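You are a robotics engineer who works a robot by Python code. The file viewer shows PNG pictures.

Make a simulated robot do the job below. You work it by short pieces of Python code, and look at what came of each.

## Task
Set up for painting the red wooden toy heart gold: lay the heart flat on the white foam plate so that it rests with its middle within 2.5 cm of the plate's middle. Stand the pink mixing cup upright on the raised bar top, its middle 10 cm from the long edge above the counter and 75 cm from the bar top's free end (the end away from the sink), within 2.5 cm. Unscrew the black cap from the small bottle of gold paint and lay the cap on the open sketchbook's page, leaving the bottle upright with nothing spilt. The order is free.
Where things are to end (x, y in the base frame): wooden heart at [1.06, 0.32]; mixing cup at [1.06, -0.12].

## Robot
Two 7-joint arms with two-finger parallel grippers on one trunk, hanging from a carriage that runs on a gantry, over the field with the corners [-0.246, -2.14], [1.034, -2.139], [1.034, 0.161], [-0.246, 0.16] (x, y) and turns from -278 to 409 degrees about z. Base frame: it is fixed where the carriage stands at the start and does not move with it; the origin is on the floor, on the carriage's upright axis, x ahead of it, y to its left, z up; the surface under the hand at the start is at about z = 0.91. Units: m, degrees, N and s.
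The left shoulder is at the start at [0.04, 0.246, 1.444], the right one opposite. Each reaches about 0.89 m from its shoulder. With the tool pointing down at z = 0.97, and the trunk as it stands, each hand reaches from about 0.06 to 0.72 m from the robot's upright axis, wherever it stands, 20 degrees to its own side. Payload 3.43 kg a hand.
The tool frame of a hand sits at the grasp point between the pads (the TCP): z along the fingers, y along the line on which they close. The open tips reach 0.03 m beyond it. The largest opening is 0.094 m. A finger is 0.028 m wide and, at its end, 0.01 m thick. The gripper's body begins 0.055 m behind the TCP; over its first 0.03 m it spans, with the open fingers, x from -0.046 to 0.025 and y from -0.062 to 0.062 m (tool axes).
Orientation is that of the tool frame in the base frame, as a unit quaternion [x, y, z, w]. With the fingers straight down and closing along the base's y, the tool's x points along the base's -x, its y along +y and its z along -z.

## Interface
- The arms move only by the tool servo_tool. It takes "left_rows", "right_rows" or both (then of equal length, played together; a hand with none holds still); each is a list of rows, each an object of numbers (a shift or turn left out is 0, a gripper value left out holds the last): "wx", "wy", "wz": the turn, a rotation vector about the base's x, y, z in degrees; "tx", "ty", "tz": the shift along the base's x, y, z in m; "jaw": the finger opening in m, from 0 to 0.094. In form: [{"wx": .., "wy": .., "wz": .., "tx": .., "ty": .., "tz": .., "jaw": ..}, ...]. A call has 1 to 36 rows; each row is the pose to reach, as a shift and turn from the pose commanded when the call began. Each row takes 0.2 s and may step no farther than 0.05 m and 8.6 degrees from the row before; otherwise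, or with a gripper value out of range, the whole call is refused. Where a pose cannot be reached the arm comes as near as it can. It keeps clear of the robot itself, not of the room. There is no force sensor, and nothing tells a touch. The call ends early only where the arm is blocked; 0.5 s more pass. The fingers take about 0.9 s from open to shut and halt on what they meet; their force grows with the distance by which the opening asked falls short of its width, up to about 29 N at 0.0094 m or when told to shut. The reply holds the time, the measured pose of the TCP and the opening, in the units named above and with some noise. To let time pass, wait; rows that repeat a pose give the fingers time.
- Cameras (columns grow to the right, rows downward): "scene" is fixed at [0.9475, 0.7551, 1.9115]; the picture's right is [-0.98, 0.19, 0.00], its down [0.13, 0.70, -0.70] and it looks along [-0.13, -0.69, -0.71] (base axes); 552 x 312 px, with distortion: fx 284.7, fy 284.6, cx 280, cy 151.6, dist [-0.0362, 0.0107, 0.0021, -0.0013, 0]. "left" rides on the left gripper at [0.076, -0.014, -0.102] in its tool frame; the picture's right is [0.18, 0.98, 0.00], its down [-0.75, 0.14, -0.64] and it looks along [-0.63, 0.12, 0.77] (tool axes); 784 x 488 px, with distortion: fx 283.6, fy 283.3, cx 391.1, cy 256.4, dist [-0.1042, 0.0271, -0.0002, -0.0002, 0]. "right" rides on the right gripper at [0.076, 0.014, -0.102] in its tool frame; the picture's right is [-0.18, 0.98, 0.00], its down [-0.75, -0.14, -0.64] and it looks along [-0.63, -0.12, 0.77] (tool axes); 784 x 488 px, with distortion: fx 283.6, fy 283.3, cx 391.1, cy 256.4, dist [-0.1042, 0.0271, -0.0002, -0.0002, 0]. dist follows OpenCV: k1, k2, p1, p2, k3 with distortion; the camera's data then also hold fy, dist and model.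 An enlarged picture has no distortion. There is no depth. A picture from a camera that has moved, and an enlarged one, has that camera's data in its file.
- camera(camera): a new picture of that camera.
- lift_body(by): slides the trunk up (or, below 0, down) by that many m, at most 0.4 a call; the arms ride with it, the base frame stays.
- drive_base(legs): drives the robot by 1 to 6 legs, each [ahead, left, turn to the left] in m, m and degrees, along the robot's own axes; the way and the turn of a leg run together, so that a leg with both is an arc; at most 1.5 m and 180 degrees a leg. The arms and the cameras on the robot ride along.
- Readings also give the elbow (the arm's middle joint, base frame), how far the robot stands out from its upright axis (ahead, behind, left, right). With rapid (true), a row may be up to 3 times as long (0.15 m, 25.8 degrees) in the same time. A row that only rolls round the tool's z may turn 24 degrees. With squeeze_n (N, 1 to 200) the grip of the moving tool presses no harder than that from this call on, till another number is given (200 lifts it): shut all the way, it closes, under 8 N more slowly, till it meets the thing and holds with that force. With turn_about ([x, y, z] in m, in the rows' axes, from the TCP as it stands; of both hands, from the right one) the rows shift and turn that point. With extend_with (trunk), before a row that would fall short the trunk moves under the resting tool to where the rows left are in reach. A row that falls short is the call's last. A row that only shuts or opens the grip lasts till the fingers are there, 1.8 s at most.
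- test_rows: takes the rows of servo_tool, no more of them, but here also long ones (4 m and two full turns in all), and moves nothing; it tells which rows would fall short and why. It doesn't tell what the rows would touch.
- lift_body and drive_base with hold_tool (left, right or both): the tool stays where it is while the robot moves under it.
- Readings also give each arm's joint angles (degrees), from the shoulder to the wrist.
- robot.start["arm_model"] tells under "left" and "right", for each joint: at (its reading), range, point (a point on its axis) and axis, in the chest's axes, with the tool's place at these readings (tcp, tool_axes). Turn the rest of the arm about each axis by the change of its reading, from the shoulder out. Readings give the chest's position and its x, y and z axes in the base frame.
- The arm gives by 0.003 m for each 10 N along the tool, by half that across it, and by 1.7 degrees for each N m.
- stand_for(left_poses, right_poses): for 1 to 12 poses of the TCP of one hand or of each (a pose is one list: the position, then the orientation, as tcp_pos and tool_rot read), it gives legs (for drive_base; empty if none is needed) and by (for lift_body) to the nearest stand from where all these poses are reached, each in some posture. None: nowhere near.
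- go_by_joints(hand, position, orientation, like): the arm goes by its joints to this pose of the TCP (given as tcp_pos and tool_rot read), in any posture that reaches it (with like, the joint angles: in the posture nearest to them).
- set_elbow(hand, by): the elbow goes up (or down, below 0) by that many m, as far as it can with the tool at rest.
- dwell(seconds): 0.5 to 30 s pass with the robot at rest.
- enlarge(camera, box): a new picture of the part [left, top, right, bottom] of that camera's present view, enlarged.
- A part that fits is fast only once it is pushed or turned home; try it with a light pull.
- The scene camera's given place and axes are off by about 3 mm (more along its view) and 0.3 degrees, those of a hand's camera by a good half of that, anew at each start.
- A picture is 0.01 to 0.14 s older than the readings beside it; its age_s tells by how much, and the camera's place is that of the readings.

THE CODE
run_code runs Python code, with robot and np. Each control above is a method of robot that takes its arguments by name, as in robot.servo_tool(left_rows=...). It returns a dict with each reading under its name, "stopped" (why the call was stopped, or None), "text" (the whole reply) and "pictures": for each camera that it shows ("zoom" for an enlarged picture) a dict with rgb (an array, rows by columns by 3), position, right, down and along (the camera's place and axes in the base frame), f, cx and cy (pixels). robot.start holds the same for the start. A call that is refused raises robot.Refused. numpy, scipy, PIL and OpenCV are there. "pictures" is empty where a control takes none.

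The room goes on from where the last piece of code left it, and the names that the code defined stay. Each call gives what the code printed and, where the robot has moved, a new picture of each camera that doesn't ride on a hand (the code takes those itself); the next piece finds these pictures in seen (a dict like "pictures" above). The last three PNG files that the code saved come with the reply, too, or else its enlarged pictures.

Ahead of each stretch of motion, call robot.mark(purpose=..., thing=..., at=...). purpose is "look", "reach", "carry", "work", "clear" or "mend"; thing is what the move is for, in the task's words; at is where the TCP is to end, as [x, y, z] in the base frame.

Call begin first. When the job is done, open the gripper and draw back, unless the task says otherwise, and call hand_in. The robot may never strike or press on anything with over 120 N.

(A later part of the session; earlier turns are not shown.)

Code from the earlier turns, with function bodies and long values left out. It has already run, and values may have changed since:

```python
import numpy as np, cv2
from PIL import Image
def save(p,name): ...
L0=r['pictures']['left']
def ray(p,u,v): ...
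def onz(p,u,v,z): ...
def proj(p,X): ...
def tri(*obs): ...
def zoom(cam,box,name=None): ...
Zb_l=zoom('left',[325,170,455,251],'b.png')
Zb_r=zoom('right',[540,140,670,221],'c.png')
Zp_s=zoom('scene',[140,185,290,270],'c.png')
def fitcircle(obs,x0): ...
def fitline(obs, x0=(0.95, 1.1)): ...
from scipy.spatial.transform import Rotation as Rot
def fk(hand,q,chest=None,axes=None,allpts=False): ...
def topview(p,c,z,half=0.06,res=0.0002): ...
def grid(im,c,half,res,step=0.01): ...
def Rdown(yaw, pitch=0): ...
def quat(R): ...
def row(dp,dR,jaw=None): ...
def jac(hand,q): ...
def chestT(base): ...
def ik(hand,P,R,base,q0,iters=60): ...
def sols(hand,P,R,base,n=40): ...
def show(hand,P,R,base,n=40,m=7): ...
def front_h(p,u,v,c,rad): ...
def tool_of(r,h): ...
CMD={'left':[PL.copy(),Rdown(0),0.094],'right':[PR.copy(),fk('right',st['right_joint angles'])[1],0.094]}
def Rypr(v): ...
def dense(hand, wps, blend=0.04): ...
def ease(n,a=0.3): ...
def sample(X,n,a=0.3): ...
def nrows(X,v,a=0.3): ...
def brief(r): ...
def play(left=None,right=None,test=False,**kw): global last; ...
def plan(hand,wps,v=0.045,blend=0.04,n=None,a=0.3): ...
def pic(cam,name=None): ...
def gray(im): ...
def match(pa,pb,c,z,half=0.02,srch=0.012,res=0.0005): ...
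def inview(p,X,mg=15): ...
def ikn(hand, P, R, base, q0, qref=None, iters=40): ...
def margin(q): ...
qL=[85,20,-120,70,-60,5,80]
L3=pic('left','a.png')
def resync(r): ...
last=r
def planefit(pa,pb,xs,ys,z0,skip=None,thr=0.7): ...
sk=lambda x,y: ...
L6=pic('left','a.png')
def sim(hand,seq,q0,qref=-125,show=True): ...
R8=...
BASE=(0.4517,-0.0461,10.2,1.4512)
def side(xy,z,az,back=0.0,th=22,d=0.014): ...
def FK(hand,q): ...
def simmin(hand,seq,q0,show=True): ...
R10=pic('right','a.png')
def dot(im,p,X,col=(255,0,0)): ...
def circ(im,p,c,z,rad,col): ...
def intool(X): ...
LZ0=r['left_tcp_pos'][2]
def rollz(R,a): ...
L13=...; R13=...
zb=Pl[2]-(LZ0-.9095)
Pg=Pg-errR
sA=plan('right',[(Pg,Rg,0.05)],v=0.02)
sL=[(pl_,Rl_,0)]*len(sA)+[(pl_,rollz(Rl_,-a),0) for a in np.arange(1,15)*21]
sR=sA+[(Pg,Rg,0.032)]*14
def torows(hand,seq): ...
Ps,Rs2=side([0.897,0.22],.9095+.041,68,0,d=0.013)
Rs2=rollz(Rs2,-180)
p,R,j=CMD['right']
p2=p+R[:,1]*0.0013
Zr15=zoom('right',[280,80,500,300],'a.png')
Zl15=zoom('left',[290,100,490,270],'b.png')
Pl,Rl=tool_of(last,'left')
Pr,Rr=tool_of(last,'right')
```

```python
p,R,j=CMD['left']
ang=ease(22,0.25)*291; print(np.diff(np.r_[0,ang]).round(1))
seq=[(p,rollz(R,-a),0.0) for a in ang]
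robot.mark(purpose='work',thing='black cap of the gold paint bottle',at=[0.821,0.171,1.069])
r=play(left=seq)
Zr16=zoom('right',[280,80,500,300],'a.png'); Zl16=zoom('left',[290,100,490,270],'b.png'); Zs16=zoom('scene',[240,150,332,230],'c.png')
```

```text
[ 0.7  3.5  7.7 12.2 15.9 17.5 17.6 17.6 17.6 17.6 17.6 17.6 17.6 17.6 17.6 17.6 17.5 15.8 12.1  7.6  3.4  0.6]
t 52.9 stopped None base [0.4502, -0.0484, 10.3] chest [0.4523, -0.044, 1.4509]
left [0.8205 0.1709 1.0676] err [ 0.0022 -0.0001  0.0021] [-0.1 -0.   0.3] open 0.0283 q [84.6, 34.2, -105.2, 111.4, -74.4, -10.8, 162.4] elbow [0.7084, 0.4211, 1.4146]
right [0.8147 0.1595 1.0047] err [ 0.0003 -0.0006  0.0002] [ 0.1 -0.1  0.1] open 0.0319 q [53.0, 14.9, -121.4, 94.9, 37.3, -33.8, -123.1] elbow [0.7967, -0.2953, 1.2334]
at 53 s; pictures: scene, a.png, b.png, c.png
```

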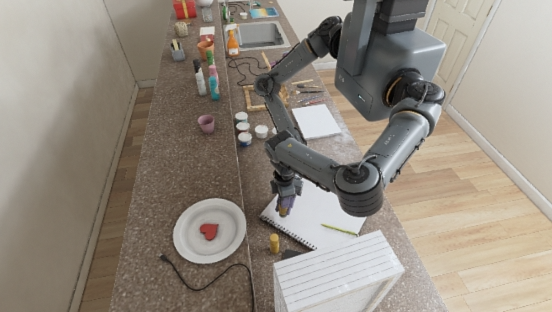

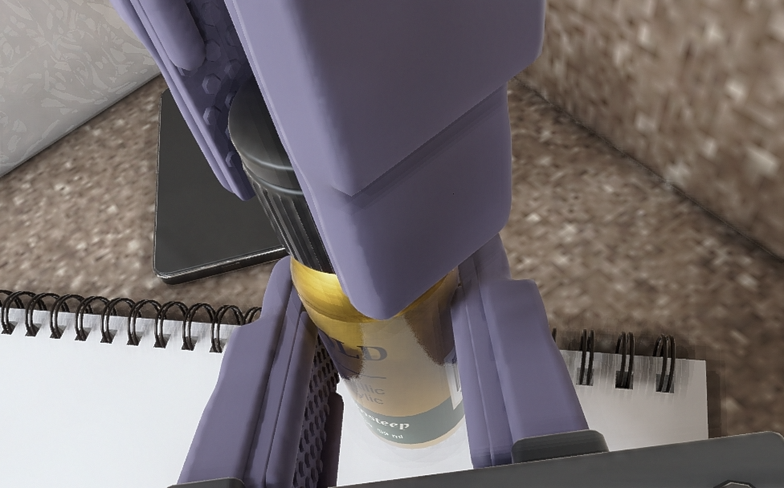

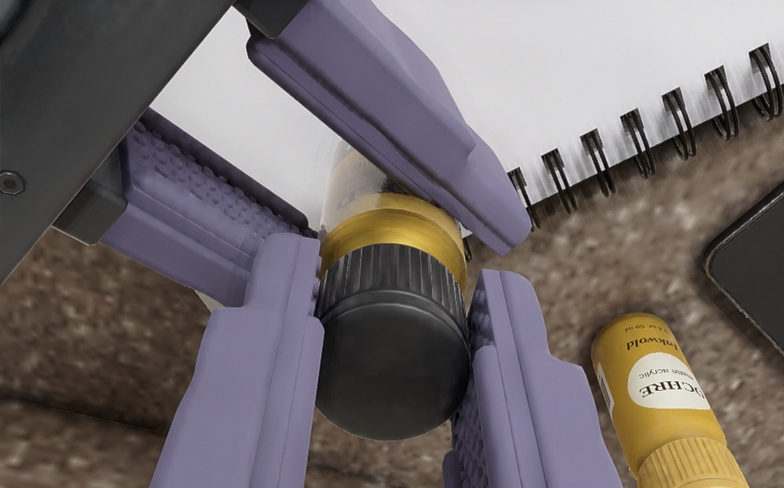

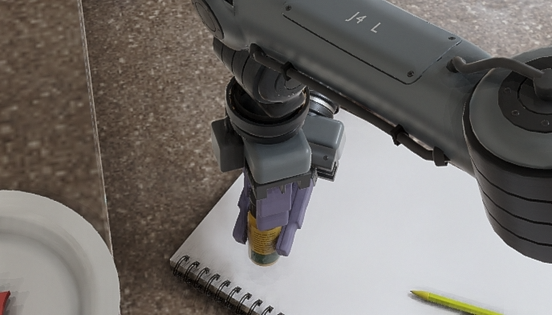

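```python
p,R,j=CMD['left']
r=play(left=[(p+[0,0,z],R,0.0) for z in (0.001,0.003,0.005)])
Zr17=zoom('right',[280,80,500,300],'a.png'); Zl17=zoom('left',[290,100,490,270],'b.png')
```

```text
t 53.8 stopped None base [0.4502, -0.0484, 10.3] chest [0.4524, -0.0438, 1.455]
left [0.8205 0.1716 1.0705] err [0.0022 0.0006 0.    ] [ 0.1 -0.1  0.2] open 0.0283 q [85.9, 33.9, -106.8, 111.8, -73.4, -10.3, 162.8] elbow [0.7092, 0.4186, 1.4215]
right [0.8144 0.1606 1.0071] err [0.     0.0005 0.0026] [ 0.3 -0.3 -0. ] open 0.0319 q [52.9, 14.7, -121.4, 94.8, 37.7, -33.6, -123.3] elbow [0.7951, -0.2924, 1.2398]
at 54 s; pictures: scene, a.png, b.png
```

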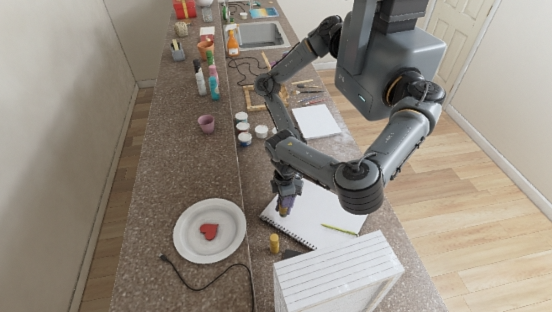

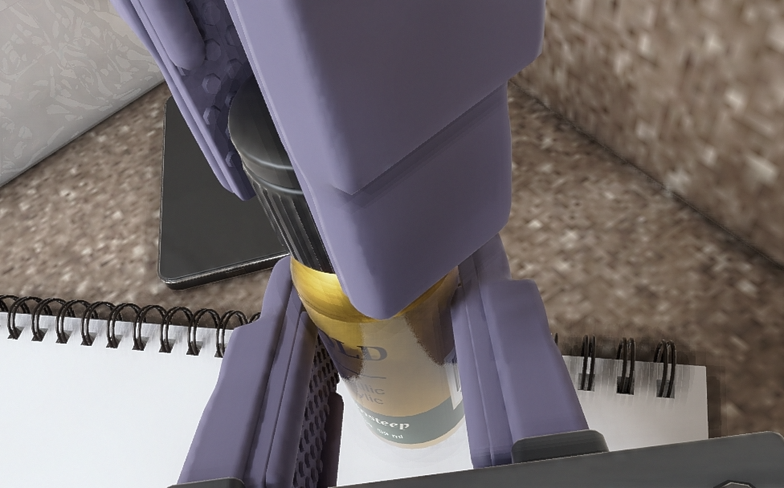

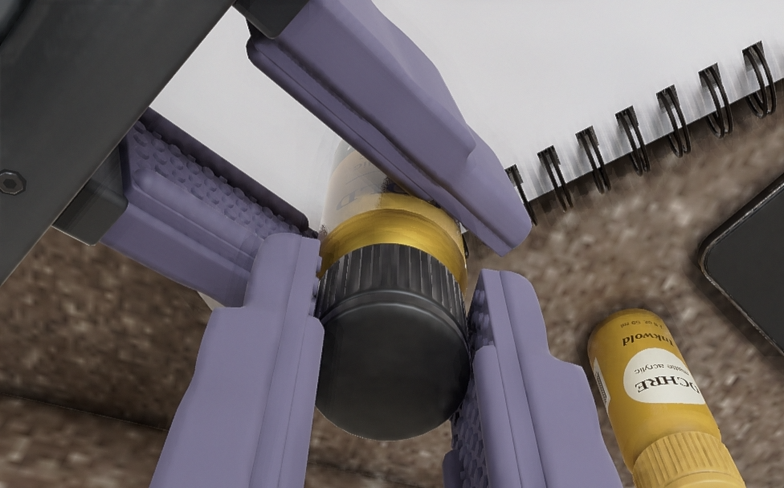

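```python
def crop(p,b,s=4,g=1.0):
    a=np.asarray(p['rgb']).astype(np.float32)[b[1]:b[3],b[0]:b[2]]/255
    return cv2.resize((255*a**g).astype(np.uint8),None,fx=s,fy=s,interpolation=cv2.INTER_CUBIC)
b=[305,190,480,340]
Image.fromarray(np.hstack([crop(p_,b,3,.6) for p_ in (Zl15,Zl16,Zl17)])).save('a.png')
b=[215,70,400,340]
Image.fromarray(np.hstack([crop(p_,b,2.6,.6) for p_ in (Zr15,Zr16,Zr17)])).save('b.png')
```

```text
at 54 s; pictures: a.png, b.png
```

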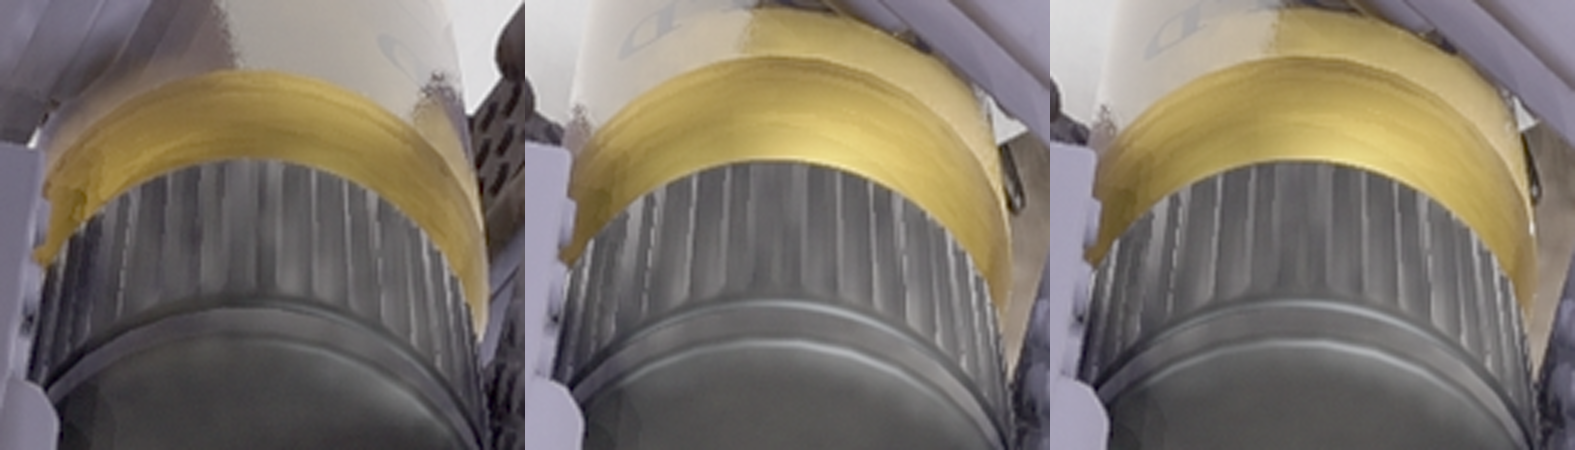

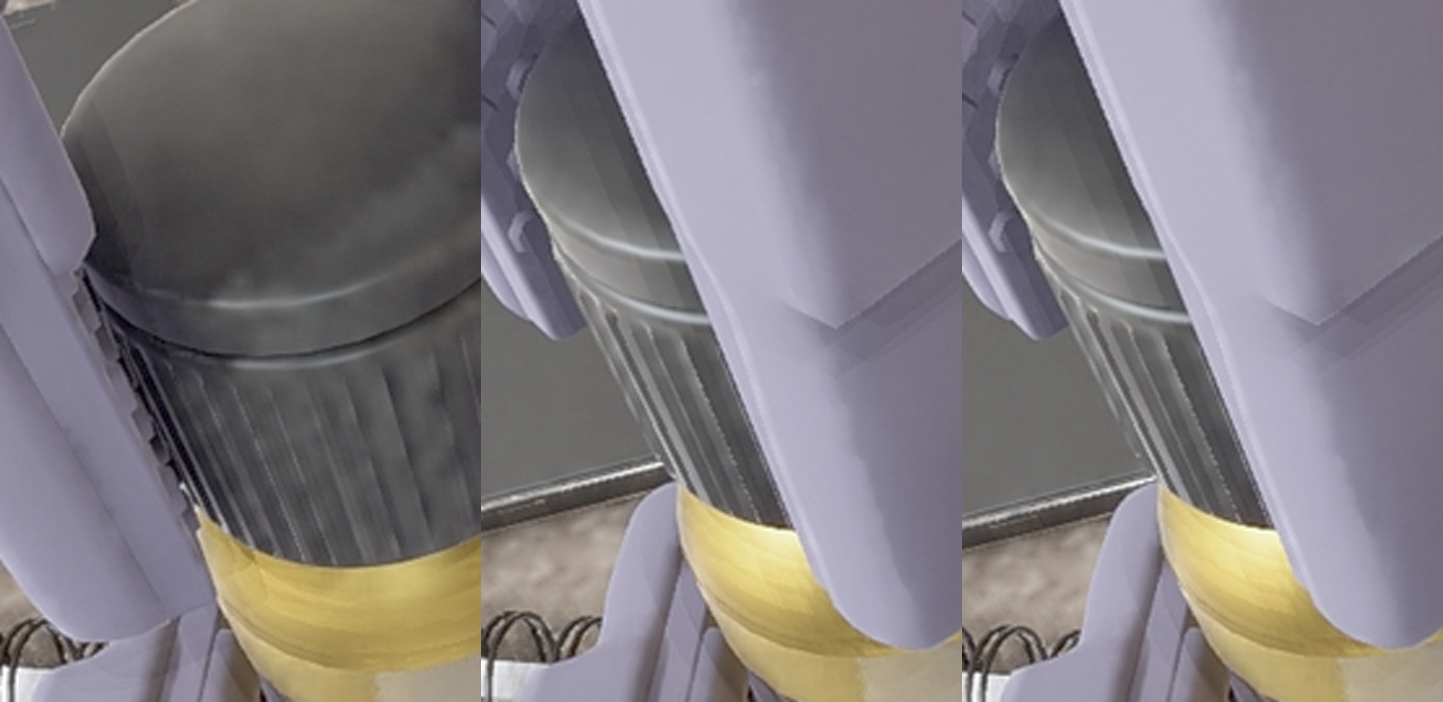

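```python
p,R,j=CMD['left']; p1=p-[0,0,0.0045]
ang=ease(17,0.2)*321; print(np.diff(np.r_[0,ang]).round(1))
seq=[(p1,R,0.0),(p1,R,0.041)]+[(p1,rollz(R,a),0.041) for a in ang]
r=play(left=seq)
if r:
    Zr18=zoom('right',[280,80,500,300],'a.png'); Zl18=zoom('left',[290,100,490,270],'b.png')
```

```text
[ 2.   9.9 19.1 23.4 23.6 23.6 23.6 23.6 23.6 23.6 23.6 23.6 23.6 23.4 19.   9.8  1.9]
t 58.3 stopped None base [0.4502, -0.0484, 10.3] chest [0.4511, -0.0451, 1.4497]
left [0.8191 0.1706 1.0681] err [ 0.0008 -0.0004  0.0021] [-0.1  0.2 -0.1] open 0.0405 q [101.8, 26.6, -128.2, 113.7, -55.9, -2.5, -152.6] elbow [0.7322, 0.3925, 1.4974]
right [0.8148 0.159  1.0041] err [ 0.0004 -0.0011 -0.0004] [-0.  -0.2  0. ] open 0.0319 q [53.1, 14.9, -121.2, 95.2, 37.2, -34.1, -123.1] elbow [0.7977, -0.2946, 1.2386]
at 58 s; pictures: scene, a.png, b.png
```

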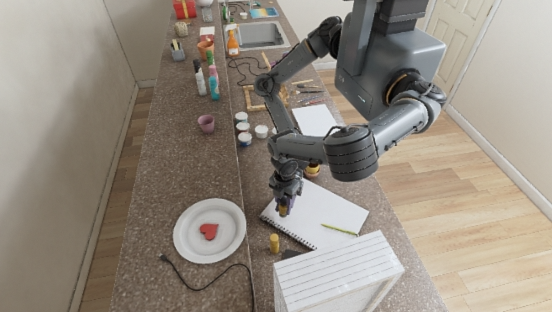

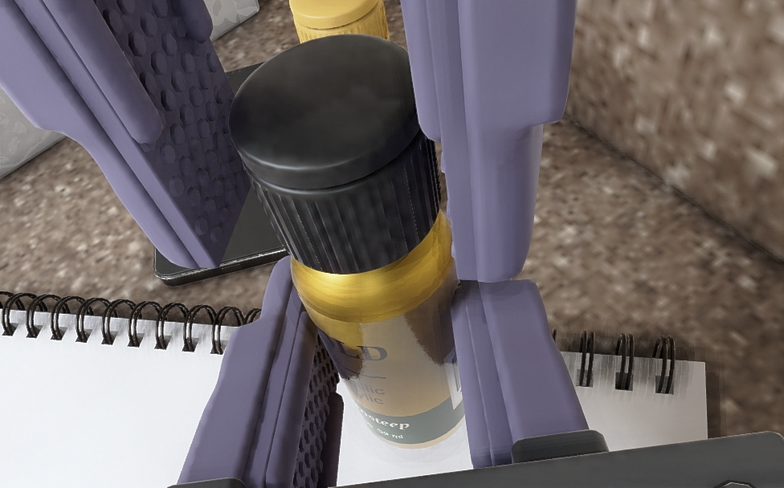

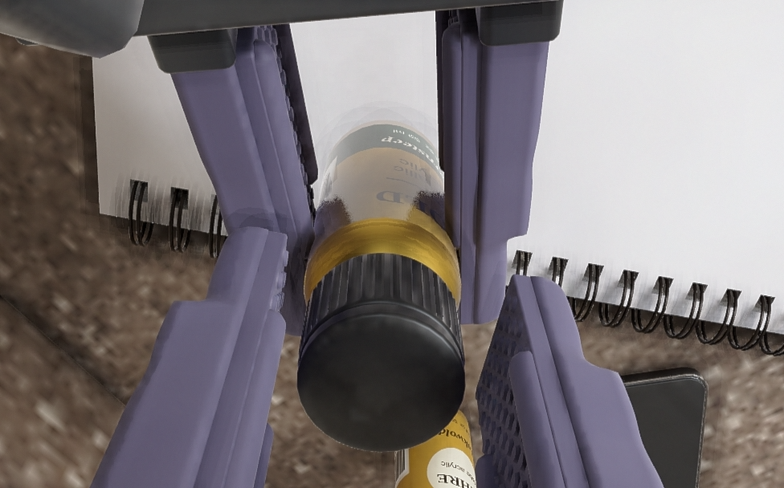

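```python
p,R,j=CMD['left']; p1=p+[0.0022,0.0,0]
r=play(left=[(p1,R,0.036),(p1,R,0.0)])
ang=ease(20,0.22)*320; print(np.diff(np.r_[0,ang]).round(1))
dz=[0.001,0.002]+[0.002]*16+[0.0035,0.005]
seq=[(p1+[0,0,z],rollz(R,-a),0.0) for a,z in zip(ang,dz)]
r=play(left=seq)
if r:
    Zr19=zoom('right',[280,80,500,300],'a.png'); Zl19=zoom('left',[290,100,490,270],'b.png')
```

```text
t 59.1 stopped None base [0.4502, -0.0484, 10.3] chest [0.451, -0.045, 1.4497]
left [0.8218 0.1701 1.0668] err [ 0.0013 -0.0009  0.0008] [-0.1 -0.  -0.1] open 0.0289 q [101.8, 26.6, -128.2, 113.5, -55.7, -2.8, -152.7] elbow [0.7322, 0.3925, 1.4974]
right [0.8152 0.1587 1.004 ] err [ 0.0008 -0.0014 -0.0005] [ 0.  -0.1 -0.1] open 0.0319 q [53.1, 14.9, -121.2, 95.2, 37.2, -34.0, -123.0] elbow [0.7977, -0.2946, 1.2386]
[ 1.1  5.8 12.3 18.  20.4 20.5 20.5 20.5 20.5 20.5 20.5 20.5 20.5 20.5 20.5 20.4 17.9 12.2  5.7  1. ]
t 63.5 stopped None base [0.4502, -0.0484, 10.3] chest [0.4511, -0.0441, 1.4512]
left [0.8228 0.1704 1.0712] err [ 0.0023 -0.0006  0.0002] [ 0.1 -0.1  0.2] open 0.0286 q [85.7, 33.9, -106.0, 111.7, -74.3, -10.1, 161.9] elbow [0.7088, 0.4181, 1.4211]
right [0.8148 0.1591 1.0042] err [ 0.0004 -0.001  -0.0003] [-0.  -0.2  0. ] open 0.0319 q [53.0, 14.8, -121.3, 95.0, 37.3, -33.9, -123.1] elbow [0.7955, -0.2957, 1.2349]
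at 64 s; pictures: scene, a.png, b.png
```

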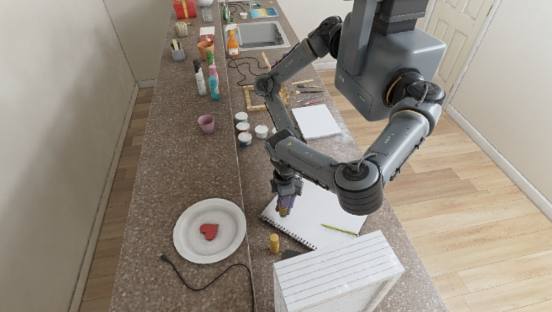

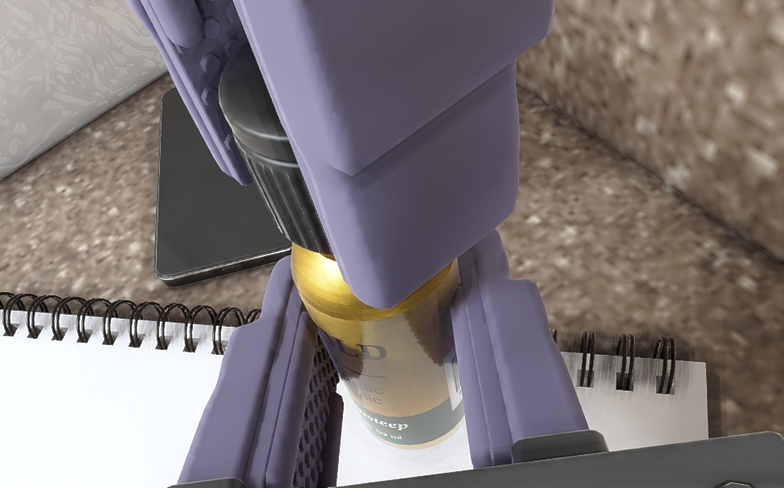

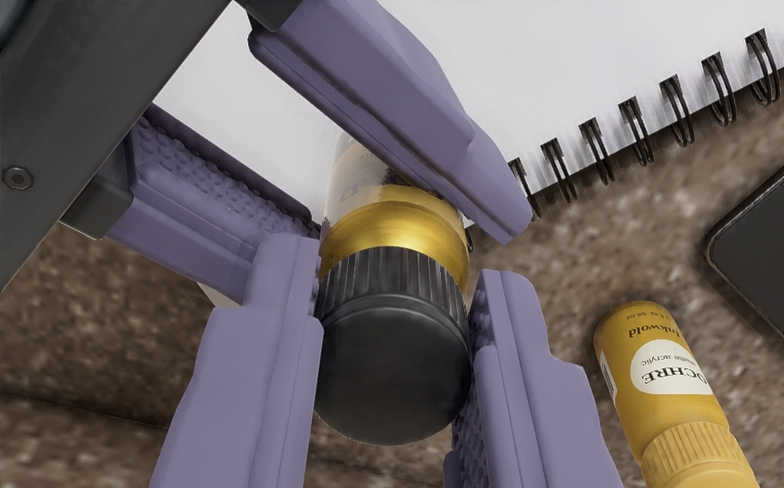

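```python
p,R,j=CMD['left']; zr0=last['right_tcp_pos'][2]; zl0=last['left_tcp_pos'][2]
r=play(left=[(p+[0,0,z],R,0.0) for z in (0.002,0.005)])
gap=(r['left_tcp_pos'][2]-zl0)-(r['right_tcp_pos'][2]-zr0); print('gap grew',gap)
if gap>0.0035:
    p,R,j=CMD['left']
    r=play(left=plan('left',[(p+[0,0,0.028],R,0)],n=4))
Zr20=zoom('right',[260,40,520,300],'a.png'); Zl20=zoom('left',[290,100,490,270],'b.png')
```

```text
t 64.4 stopped None base [0.4502, -0.0484, 10.3] chest [0.4511, -0.0441, 1.4512]
left [0.8221 0.1713 1.0773] err [0.0016 0.0003 0.0013] [0.2 0.  0.2] open 0.0286 q [86.2, 33.9, -105.6, 111.9, -74.8, -9.6, 162.1] elbow [0.7105, 0.4191, 1.4212]
right [0.8149 0.159  1.0041] err [ 0.0005 -0.0011 -0.0004] [ 0.  -0.1 -0.1] open 0.0319 q [53.0, 14.8, -121.3, 95.0, 37.3, -33.9, -123.0] elbow [0.7955, -0.2957, 1.2349]
gap grew 0.006199999999999983
t 65.5 stopped None base [0.4502, -0.0484, 10.3] chest [0.4515, -0.0439, 1.4495]
left [0.8216 0.1696 1.1045] err [ 0.0011 -0.0014  0.0005] [0.1 0.  0.2] open 0.0286 q [92.6, 33.9, -108.1, 115.0, -74.0, -5.1, 164.9] elbow [0.7119, 0.4187, 1.4542]
right [0.8148 0.1591 1.0041] err [ 0.0004 -0.001  -0.0004] [-0.  -0.2  0. ] open 0.0316 q [53.1, 14.9, -121.2, 95.3, 37.2, -34.1, -123.1] elbow [0.8016, -0.2952, 1.2385]
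at 66 s; pictures: scene, a.png, b.png
```

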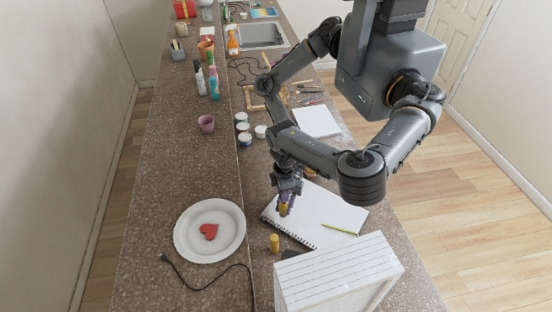

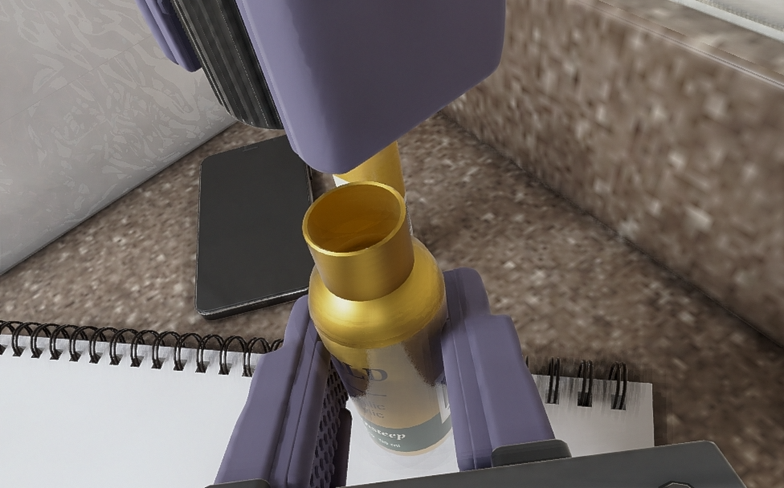

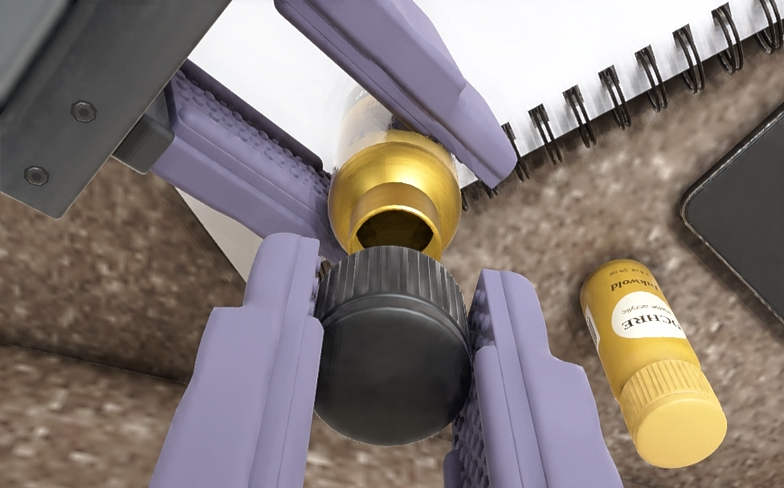

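```python
print('pencil',onz(L0,385,125,.926).round(3),onz(L0,435,67,.926).round(3))
print('page z: corner',tri((L13,275,116),(R13,504,196),(L6,437,8)) [0] if False else '',tri((L13,275,116),(R13,504,196)))
print('pencil tip',tri((L13,533,190),(R13,258,267),(L0,385,125)))
print('corner2',tri((L13,520,298),(R13,203,186),(L3,306,48)))
print('corner3',tri((L13,752,162),(R13,66,420)))
def canvas_d(X):
    a=np.array([0.633,0.455]); u=np.array([0.993,0.118]); n=np.array([-u[1],u[0]])
    d=X[:2]-a; s,t=d@u,d@n
    return np.linalg.norm([max(0,-s,s-.285),max(0,-t,t-.11),max(0,X[2]-1.275)])
BASE=(0.4515,-0.044,10.2,1.45)
for xy in ([0.665,0.165],[0.64,0.13],[0.70,0.12],[0.71,0.08],[0.69,0.20]):
    for qref in (-110,-128):
        q,e,pts=ikn('left',[*xy,0.955],Rdown(-70),BASE,qL,qref)
        dmin=min(canvas_d(pts[3]+(pts[4]-pts[3])*s) for s in np.linspace(0,1,10))
        print(xy,qref,q.round(0),'elb',pts[3].round(3),'d',round(canvas_d(pts[3]),3),round(dmin,3))
# bottle pose in the right hand
Pr,Rr=tool_of(last,'right')
mouth=tri((Zr20,354,218),(Zl20,394,243)); print('mouth',mouth)
im=np.asarray(Zr20['rgb']).astype(np.uint8).copy()
ax=Pr+Rr@[0.001,0.0,0.0134]; print(ax)
circ(im,Zr20,ax,ax[2]-.041+.002,.016,(0,255,0)); circ(im,Zr20,ax,ax[2]-.041+.064,.0163,(0,255,0)); circ(im,Zr20,ax,ax[2]-.041+.089,.0098,(0,255,0))
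Image.fromarray(cv2.resize(im,None,fx=1.6,fy=1.6,interpolation=cv2.INTER_CUBIC)).save('a.png')
Zs20=zoom('scene',[250,170,320,240],'b.png')
```

```text
pencil [0.686 0.225 0.926] [0.561 0.299 0.926]
page z: corner  (array([0.91732755, 0.14314232, 0.91491214]), [0.0006, 0.0006])
pencil tip (array([0.6859739 , 0.22463889, 0.92536676]), [0.0002, 0.0003, 0.0001])
corner2 (array([0.65959584, 0.39279572, 0.91893521]), [0.0022, 0.0019, 0.0006])
corner3 (array([0.44789869, 0.21570178, 0.90546377]), [0.0005, 0.0005])
[0.665, 0.165] -110 [  63.   40. -110.  122.  -67.  -38.   88.] elb [0.651 0.441 1.313] d 0.041 0.041
[0.665, 0.165] -128 [  77.   33. -128.  123.  -55.  -33.   93.] elb [0.698 0.418 1.363] d 0.099 0.099
[0.64, 0.13] -110 [  60.   34. -110.  124.  -72.  -41.   98.] elb [0.667 0.411 1.291] d 0.05 0.05
[0.64, 0.13] -128 [  74.   26. -128.  125.  -58.  -36.  103.] elb [0.719 0.382 1.347] d 0.109 0.109
[0.7, 0.12] -110 [  66.   30. -110.  116.  -69.  -33.   94.] elb [0.695 0.394 1.312] d 0.078 0.078
[0.7, 0.12] -128 [  80.   22. -128.  117.  -55.  -27.  100.] elb [0.738 0.363 1.372] d 0.142 0.142
[0.71, 0.08] -110 [  66.   22. -110.  112.  -70.  -31.   99.] elb [0.719 0.354 1.309] d 0.116 0.116
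[0.71, 0.08] -128 [  80.   14. -128.  114.  -56.  -24.  106.] elb [0.759 0.318 1.375] d 0.181 0.181
[0.69, 0.2] -110 [  65.   45. -110.  120.  -64.  -33.   80.] elb [0.636 0.463 1.331] d 0.056 0.048
[0.69, 0.2] -128 [  79.   39. -128.  121.  -53.  -29.   85.] elb [0.678 0.445 1.377] d 0.103 0.094
mouth (array([0.82169152, 0.17036464, 1.04724335]), [0.0008, 0.0008])
[0.82120498 0.17018668 1.00002301]
at 66 s; pictures: a.png, b.png
```

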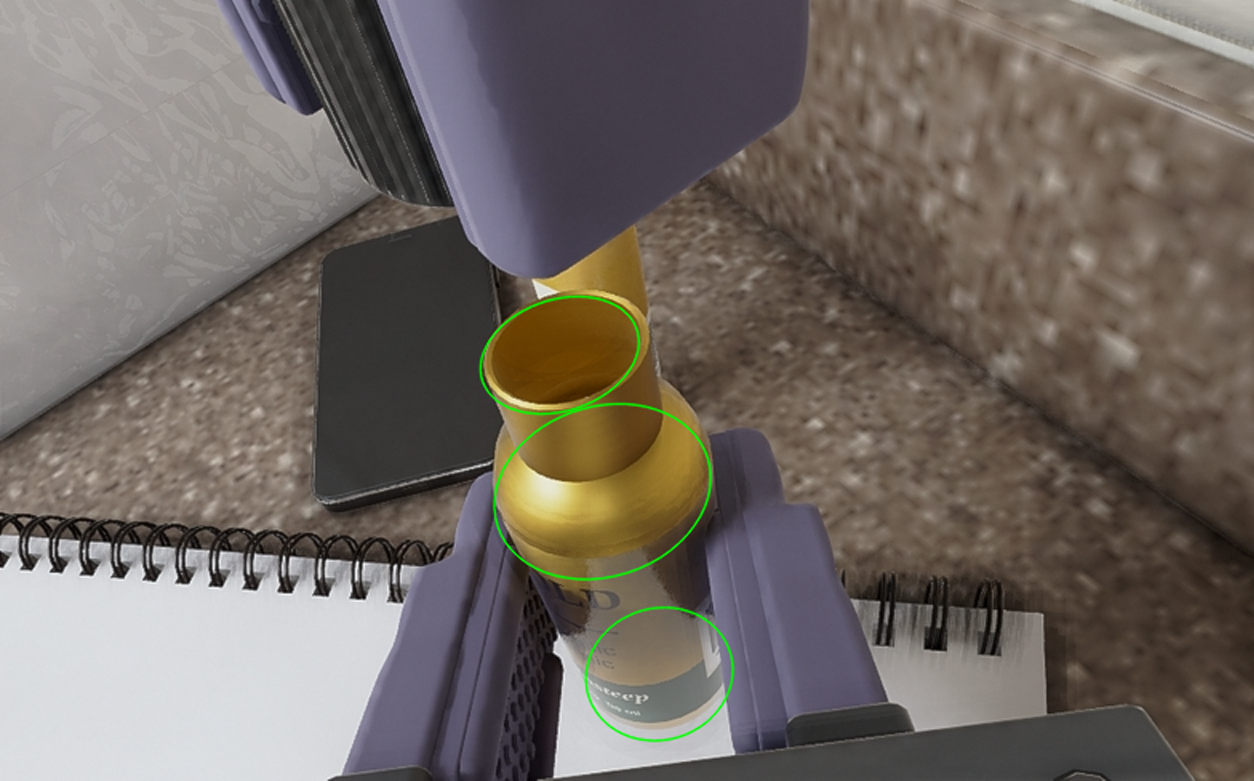

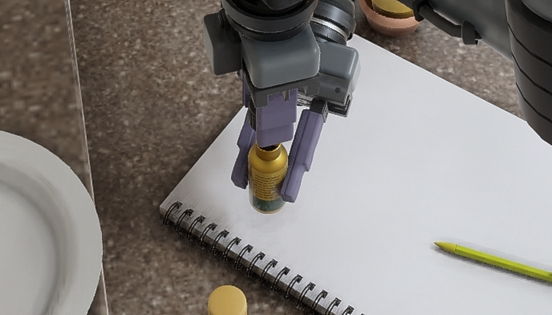

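```python
print('page corner',tri((Zb_l,70,245),(Zb_r,22,336),(Zp_s,438,113),(R8,596,84),(R10,251,90),(L13,275,116),(R13,504,196),(Zl18,99,212),(Zr20,653,383)))
SD=np.array([0.896,0.221]); CP=np.array([0.712,0.088])
errR=np.array([0.0004,-0.0006,-0.0003])
def sideR(xy,zbase,az,back=0): 
    P,R=side(xy,zbase+.041,az,back,th=22.5,d=0.0134); return P-errR,rollz(R,-180)
Pa,Ra=sideR(SD-[0.004,0.003],0.955,67); Pb,Rb=sideR(SD,0.921,68)
N=13
pR,RR,_=CMD['right']; pL,RL,_=CMD['left']
sR=[(pR,RR,0.0)]*2+plan('right',[(Pa,Ra,0),(Pb,Rb,0)],n=N-2,blend=0.025)
sL=plan('left',[([0.755,0.18,1.10],Rdown(-25),0),([0.715,0.135,1.05],Rdown(-52),0),([CP[0],CP[1],0.978],Rdown(-70),0)],n=N,blend=0.035,a=0.25)
def handpts(P,R,sg):
    pts=[([0,0,z],.027) for z in (0.015,-.01,-.035)]+[([0,y,-.075],.03) for y in (-.025,0,.025)]+[([-.032,0,-.078],.024),([0,0,-.115],.04),([0,0,-.15],.04),([0,0,-.19],.055),([.084,sg*.0155,-.112],.021),([.055,sg*.01,-.122],.015)]
    return [(P+R@np.array(c),rad) for c,rad in pts]
for a,b in zip(sL,sR):
    d=min(np.linalg.norm(x-y)-r1-r2 for x,r1 in handpts(a[0],a[1],-1) for y,r2 in handpts(b[0],b[1],1))
    print(a[0].round(3),b[0].round(3),round(d,3))
play(left=sL,right=sR,test=True)
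simmin('left',sL[-1:],simmin('left',sL,last['left_joint angles'],False))
```

```text
page corner (array([0.91345069, 0.1381672 , 0.92310057]), [0.0017, 0.0038, 0.0012, 0.0049, 0.0019, 0.0037, 0.0015, 0.0017, 0.0019])
[0.819 0.171 1.104] [0.814 0.16  1.005] 0.029
[0.811 0.172 1.103] [0.814 0.16  1.005] 0.029
[0.797 0.174 1.103] [0.815 0.161 1.004] 0.027
[0.781 0.176 1.102] [0.821 0.165 1.004] 0.025
[0.764 0.178 1.1  ] [0.832 0.172 1.004] 0.021
[0.75  0.173 1.093] [0.845 0.18  1.003] 0.019
[0.738 0.161 1.079] [0.858 0.189 1.003] 0.022
[0.727 0.148 1.065] [0.871 0.197 1.002] 0.038
[0.717 0.134 1.047] [0.881 0.203 0.997] 0.035
[0.714 0.116 1.02 ] [0.888 0.208 0.988] 0.027
[0.713 0.099 0.994] [0.89  0.209 0.975] 0.024
[0.712 0.09  0.981] [0.891 0.21  0.969] 0.019
[0.712 0.088 0.978] [0.891 0.21  0.967] 0.018
TEST 13 every row is in reach
   [0.712 0.088 0.978] [  79.   19. -121.  117.  -63.  -25.  105.] 0.0 elb [0.75 0.34 1.37] w5 [0.74 0.09 1.24] w6 [0.71 0.09 1.17]
at 66 s; pictures: scene
```

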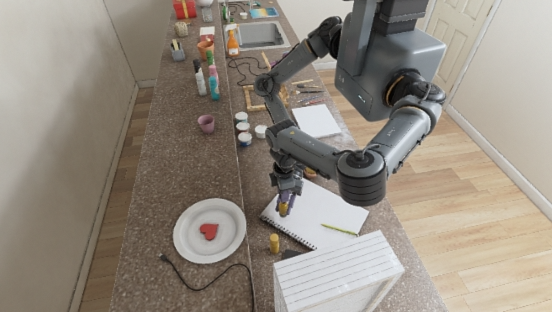

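```python
CP=np.array([0.697,0.10])
sL=plan('left',[([0.745,0.185,1.10],Rdown(-25),0),([0.703,0.145,1.05],Rdown(-52),0),([CP[0],CP[1],0.975],Rdown(-70),0)],n=N,blend=0.035,a=0.25)
print([round(min(np.linalg.norm(x-y)-r1-r2 for x,r1 in handpts(a[0],a[1],-1) for y,r2 in handpts(b[0],b[1],1)),3) for a,b in zip(sL,sR)])
robot.mark(purpose='carry',thing='gold paint bottle (right hand) and its black cap (left hand)',at=[0.891,0.21,0.956])
r=play(left=sL,right=sR)
if r:
    R21=pic('right','a.png'); L21=pic('left','b.png'); Zs21=zoom('scene',[240,165,350,265],'c.png')
```

```text
[np.float64(0.029), np.float64(0.029), np.float64(0.028), np.float64(0.027), np.float64(0.026), np.float64(0.028), np.float64(0.034), np.float64(0.05), np.float64(0.049), np.float64(0.043), np.float64(0.04), np.float64(0.037), np.float64(0.037)]
t 68.5 stopped None base [0.4502, -0.0484, 10.3] chest [0.4507, -0.0455, 1.4531]
left [0.6976 0.0996 0.9742] err [ 0.0006 -0.0004 -0.0008] [0.2 0.1 0.2] open 0.0286 q [77.0, 21.2, -121.3, 118.5, -63.0, -27.3, 104.2] elbow [0.7369, 0.3572, 1.3622]
right [0.8907 0.2101 0.9692] err [-0.0003 -0.      0.0018] [-0.1  0.  -0. ] open 0.0316 q [54.5, 7.2, -116.8, 71.5, 21.9, -14.5, -110.5] elbow [0.7998, -0.2464, 1.2448]
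at 69 s; pictures: scene, a.png, b.png, c.png
```

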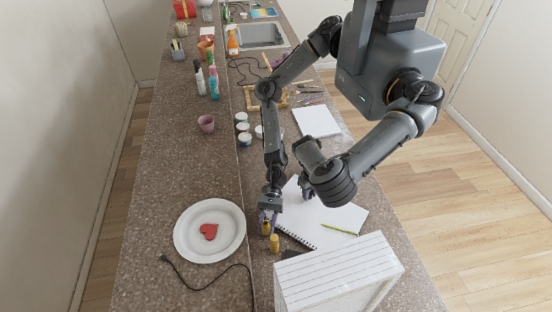

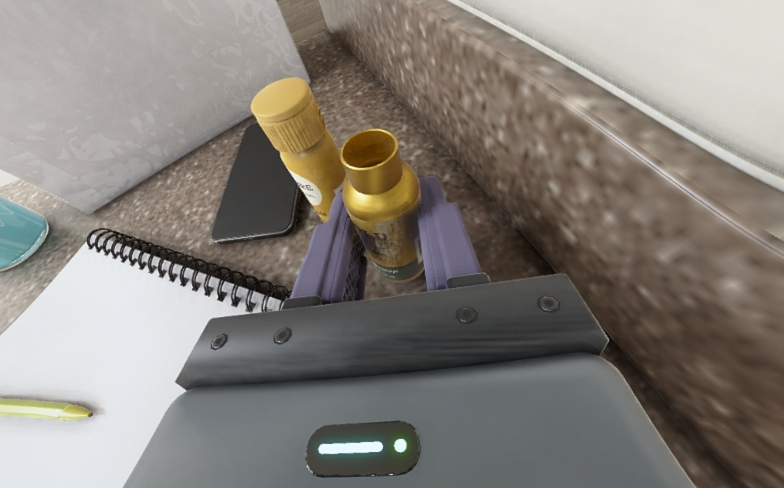

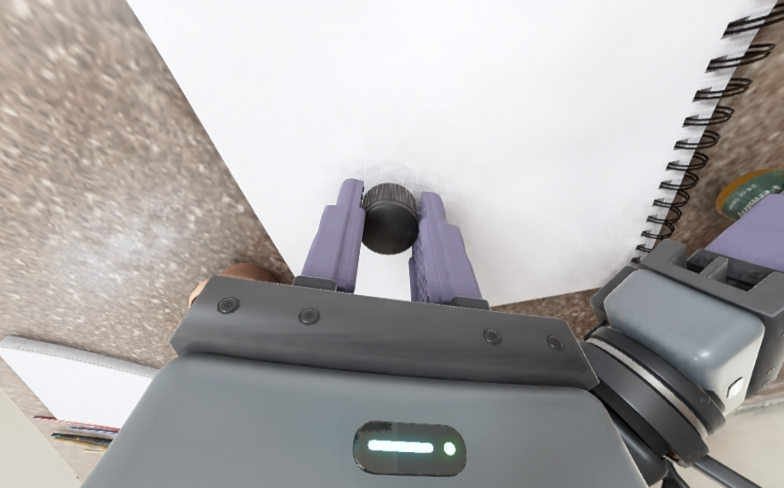

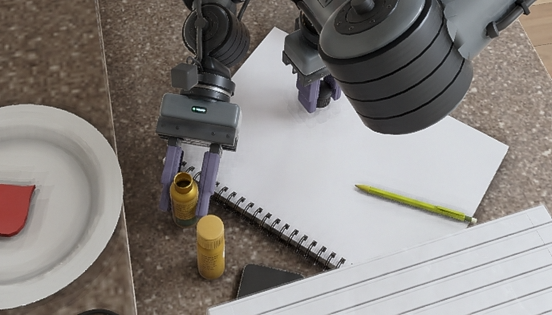

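```python
pR,RR,_=CMD['right']; pL,RL,_=CMD['left']
sR=plan('right',[(pR-[0,0,0.0150],RR,0)],n=5); sL=plan('left',[(pL-[0,0,0.0205],RL,0)],n=5)
r=play(left=sL,right=sR)
Zr22=zoom('right',[260,40,520,300],'a.png'); Zl22=zoom('left',[290,100,490,270],'b.png'); Zs22=zoom('scene',[245,175,337,250],'c.png')
```

```text
t 69.8 stopped None base [0.4502, -0.0484, 10.3] chest [0.4508, -0.0454, 1.4533]
left [0.6991 0.1008 0.9561] err [0.0021 0.0008 0.0016] [0.2 0.1 0.4] open 0.0286 q [74.7, 21.0, -122.3, 115.5, -60.9, -28.6, 101.3] elbow [0.7342, 0.3527, 1.3513]
right [0.8914 0.2107 0.955 ] err [0.0004 0.0006 0.0026] [ 0.1 -0.   0. ] open 0.0316 q [52.9, 5.9, -117.1, 68.0, 22.9, -12.6, -110.6] elbow [0.7927, -0.2379, 1.2356]
at 70 s; pictures: scene, a.png, b.png, c.png
```

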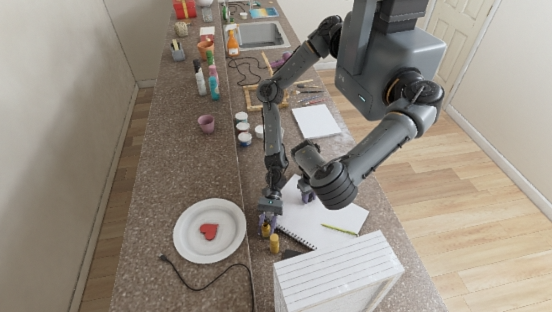

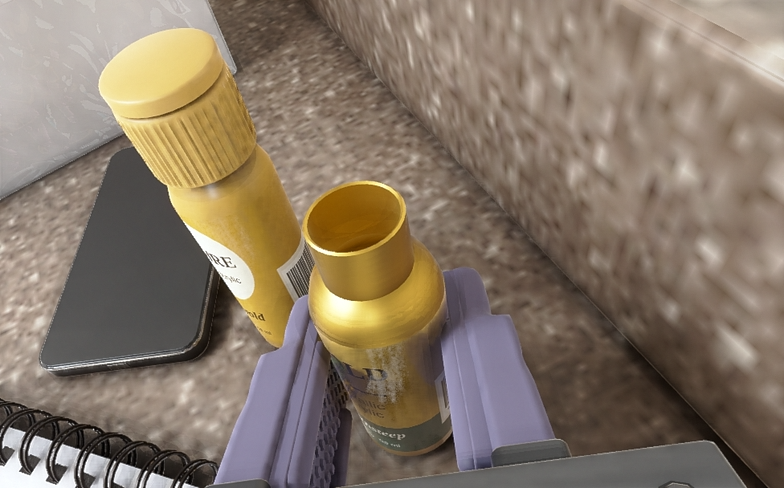

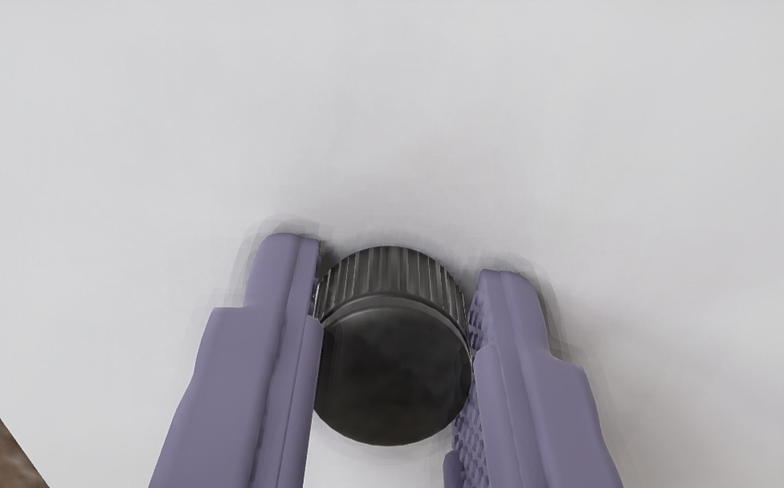

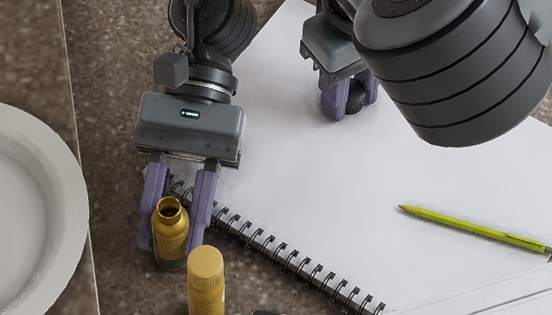

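```python
pR,RR,_=CMD['right']; pL,RL,_=CMD['left']
robot.mark(purpose='clear',thing='gold paint bottle and its black cap',at=[0.853,0.115,1.03])
r=play(left=[(pL,RL,0.048)],right=[(pR,RR,0.052)])
Zr23=zoom('right',[260,40,520,300],'a.png'); Zl23=zoom('left',[290,100,490,270],'b.png'); Zs23=zoom('scene',[245,175,337,250],'c.png')
pR,RR,_=CMD['right']; pL,RL,_=CMD['left']
bk=-RR[:,2]
sR=plan('right',[(pR+bk*0.05+[0,0,0.005],RR,0.054),(pR+bk*0.11+[-0.005,-0.01,0.07],RR,0.065)],n=9,blend=0.025)
sL=plan('left',[(pL+[0,0,0.05],RL,0.05),(pL+[-0.015,0.04,0.18],RL,0.065)],n=9,blend=0.025)
print([round(float(min(np.linalg.norm(x-y)-r1-r2 for x,r1 in handpts(a[0],a[1],-1) for y,r2 in handpts(b[0],b[1],1))),3) for a,b in zip(sL,sR)])
print(sR[-1][0],sL[-1][0])
play(left=sL,right=sR,test=True)
simmin('right',sR,last['right_joint angles']); simmin('left',sL,last['left_joint angles'])
```

```text
t 70.5 stopped None base [0.4502, -0.0484, 10.3] chest [0.4508, -0.0454, 1.453]
left [0.6993 0.1007 0.9557] err [0.0023 0.0007 0.0012] [0.2 0.1 0.4] open 0.0479 q [74.7, 21.0, -122.3, 115.5, -60.8, -28.5, 101.2] elbow [0.7349, 0.3514, 1.3495]
right [0.8912 0.2086 0.9529] err [ 0.0002 -0.0015  0.0005] [-0.2 -0.  -0.1] open 0.0517 q [52.9, 6.0, -117.1, 68.0, 22.5, -12.8, -110.5] elbow [0.7927, -0.2379, 1.2356]
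[0.037, 0.04, 0.046, 0.059, 0.07, 0.075, 0.084, 0.091, 0.092]
[0.84789233 0.1058948  1.06452314] [0.682  0.14   1.1345]
TEST 9 every row is in reach
   [0.89  0.208 0.954] [  53.    7. -117.   69.   23.  -13. -111.] 0.0 elb [ 0.8  -0.24  1.24] w5 [ 0.81 -0.03  1.05] w6 [0.82 0.04 1.03]
   [0.885 0.195 0.961] [  54.    9. -118.   74.   24.  -15. -112.] 0.0 elb [ 0.8  -0.26  1.24] w5 [ 0.81 -0.04  1.06] w6 [0.82 0.03 1.03]
   [0.877 0.176 0.973] [  56.   13. -119.   80.   25.  -17. -113.] 0.0 elb [ 0.81 -0.28  1.25] w5 [ 0.8  -0.06  1.07] w6 [0.81 0.01 1.05]
   [0.87  0.158 0.99 ] [  57.   17. -119.   87.   25.  -19. -115.] 0.0 elb [ 0.81 -0.3   1.26] w5 [ 0.8  -0.08  1.08] w6 [ 0.8  -0.    1.06]
   [0.864 0.144 1.01 ] [  59.   20. -119.   93.   25.  -21. -116.] 0.0 elb [ 0.82 -0.32  1.27] w5 [ 0.79 -0.1   1.1 ] w6 [ 0.8  -0.02  1.08]
   [0.858 0.13  1.031] [  61.   24. -120.   99.   25.  -23. -117.] 0.0 elb [ 0.82 -0.34  1.28] w5 [ 0.79 -0.11  1.12] w6 [ 0.79 -0.03  1.1 ]
   [0.852 0.116 1.05 ] [  63.   27. -120.  105.   25.  -25. -117.] 0.0 elb [ 0.83 -0.36  1.29] w5 [ 0.79 -0.12  1.14] w6 [ 0.79 -0.05  1.12]
   [0.849 0.108 1.062] [  64.   29. -120.  108.   25.  -26. -118.] 0.0 elb [ 0.83 -0.37  1.3 ] w5 [ 0.78 -0.13  1.15] w6 [ 0.78 -0.06  1.13]
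   [0.848 0.106 1.065] [  65.   29. -120.  109.   25.  -26. -118.] 0.0 elb [ 0.83 -0.37  1.3 ] w5 [ 0.78 -0.13  1.15] w6 [ 0.78 -0.06  1.14]
   [0.697 0.1   0.958] [  75.   21. -122.  117.  -61.  -28.  102.] 0.0001 elb [0.74 0.36 1.35] w5 [0.73 0.11 1.22] w6 [0.7  0.1  1.15]
   [0.697 0.1   0.975] [  77.   22. -121.  119.  -63.  -27.  104.] 0.0 elb [0.74 0.36 1.36] w5 [0.73 0.1  1.23] w6 [0.7  0.1  1.17]
   [0.696 0.102 1.003] [  80.   22. -119.  123.  -66.  -25.  108.] 0.0 elb [0.74 0.36 1.38] w5 [0.73 0.1  1.26] w6 [0.7  0.1  1.19]
   [0.694 0.108 1.032] [  83.   24. -117.  128.  -69.  -23.  111.] 0.0 elb [0.74 0.37 1.4 ] w5 [0.72 0.11 1.29] w6 [0.69 0.11 1.22]
   [0.691 0.117 1.06 ] [  87.   26. -116.  133.  -71.  -20.  114.] 0.0 elb [0.74 0.38 1.42] w5 [0.72 0.12 1.32] w6 [0.69 0.12 1.25]
   [0.687 0.126 1.088] [  91.   28. -114.  137.  -73.  -17.  116.] 0.0 elb [0.73 0.39 1.44] w5 [0.71 0.12 1.35] w6 [0.69 0.13 1.28]
   [0.684 0.134 1.115] [  94.   31. -111.  141.  -75.  -12.  118.] 0.0 elb [0.72 0.4  1.46] w5 [0.7  0.13 1.38] w6 [0.68 0.13 1.3 ]
   [0.682 0.139 1.131] [  96.   32. -110.  143.  -75.  -10.  119.] 0.0 elb [0.72 0.41 1.47] w5 [0.7  0.14 1.4 ] w6 [0.68 0.14 1.32]
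   [0.682 0.14  1.135] [  97.   32. -110.  143.  -76.   -9.  119.] 0.0 elb [0.72 0.41 1.48] w5 [0.69 0.14 1.4 ] w6 [0.68 0.14 1.32]
at 71 s; pictures: scene, a.png, b.png, c.png
```

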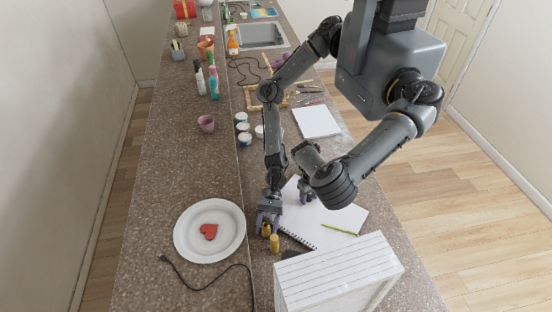

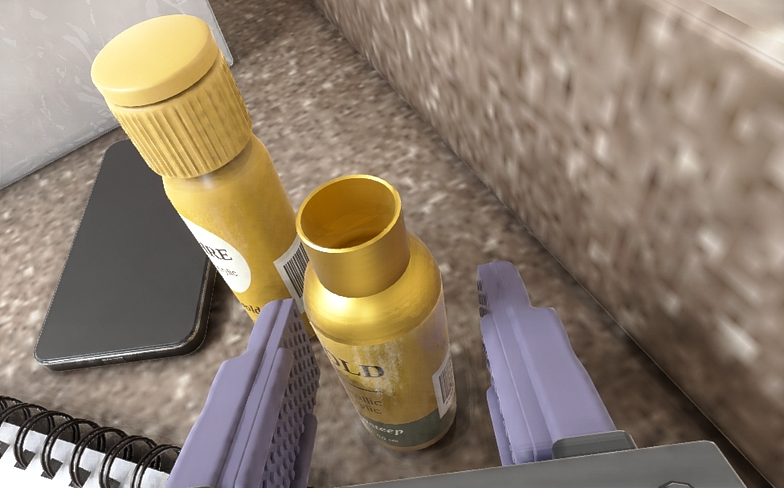

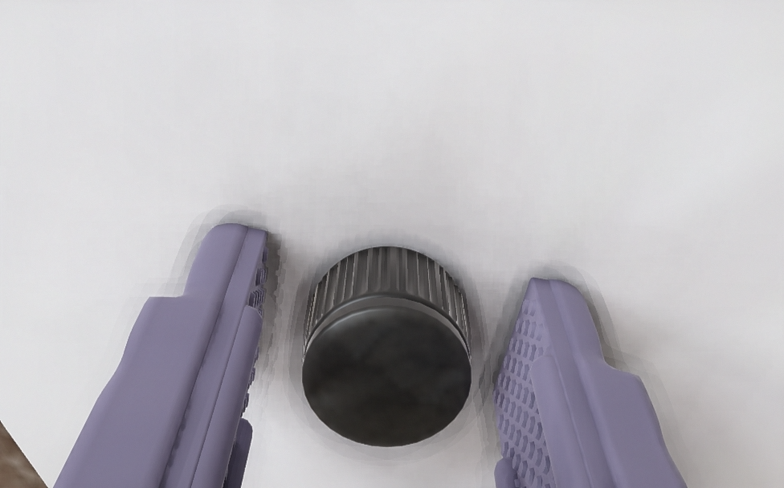

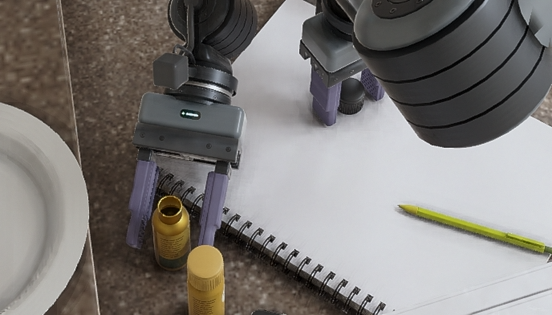

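```python
sL=plan('left',[(pL+[0,0,0.05],RL,0.05),(pL+[0.005,0.07,0.16],RL,0.065)],n=9,blend=0.025)
print([round(float(min(np.linalg.norm(x-y)-r1-r2 for x,r1 in handpts(a[0],a[1],-1) for y,r2 in handpts(b[0],b[1],1))),3) for a,b in zip(sL,sR)])
robot.mark(purpose='clear',thing='gold paint bottle and its black cap',at=[0.848,0.106,1.065])
r=play(left=sL,right=sR)
R24=pic('right','a.png'); L24=pic('left','b.png'); Zs24=zoom('scene',[160,100,380,275],'c.png')
```

```text
[0.037, 0.04, 0.045, 0.057, 0.065, 0.072, 0.085, 0.094, 0.096]
t 73.0 stopped None base [0.4502, -0.0484, 10.3] chest [0.452, -0.0431, 1.4514]
left [0.7039 0.1696 1.1156] err [ 0.0019 -0.0004  0.0011] [-0.2 -0.  -0. ] open 0.0678 q [96.4, 38.6, -114.0, 138.7, -72.6, -11.5, 107.1] elbow [0.6928, 0.4429, 1.471]
right [0.8472 0.1055 1.0661] err [-0.0007 -0.0004  0.0016] [-0.3 -0.   0.1] open 0.0646 q [64.7, 28.8, -120.3, 108.5, 24.6, -26.1, -118.0] elbow [0.828, -0.3685, 1.3035]
at 73 s; pictures: scene, a.png, b.png, c.png
```

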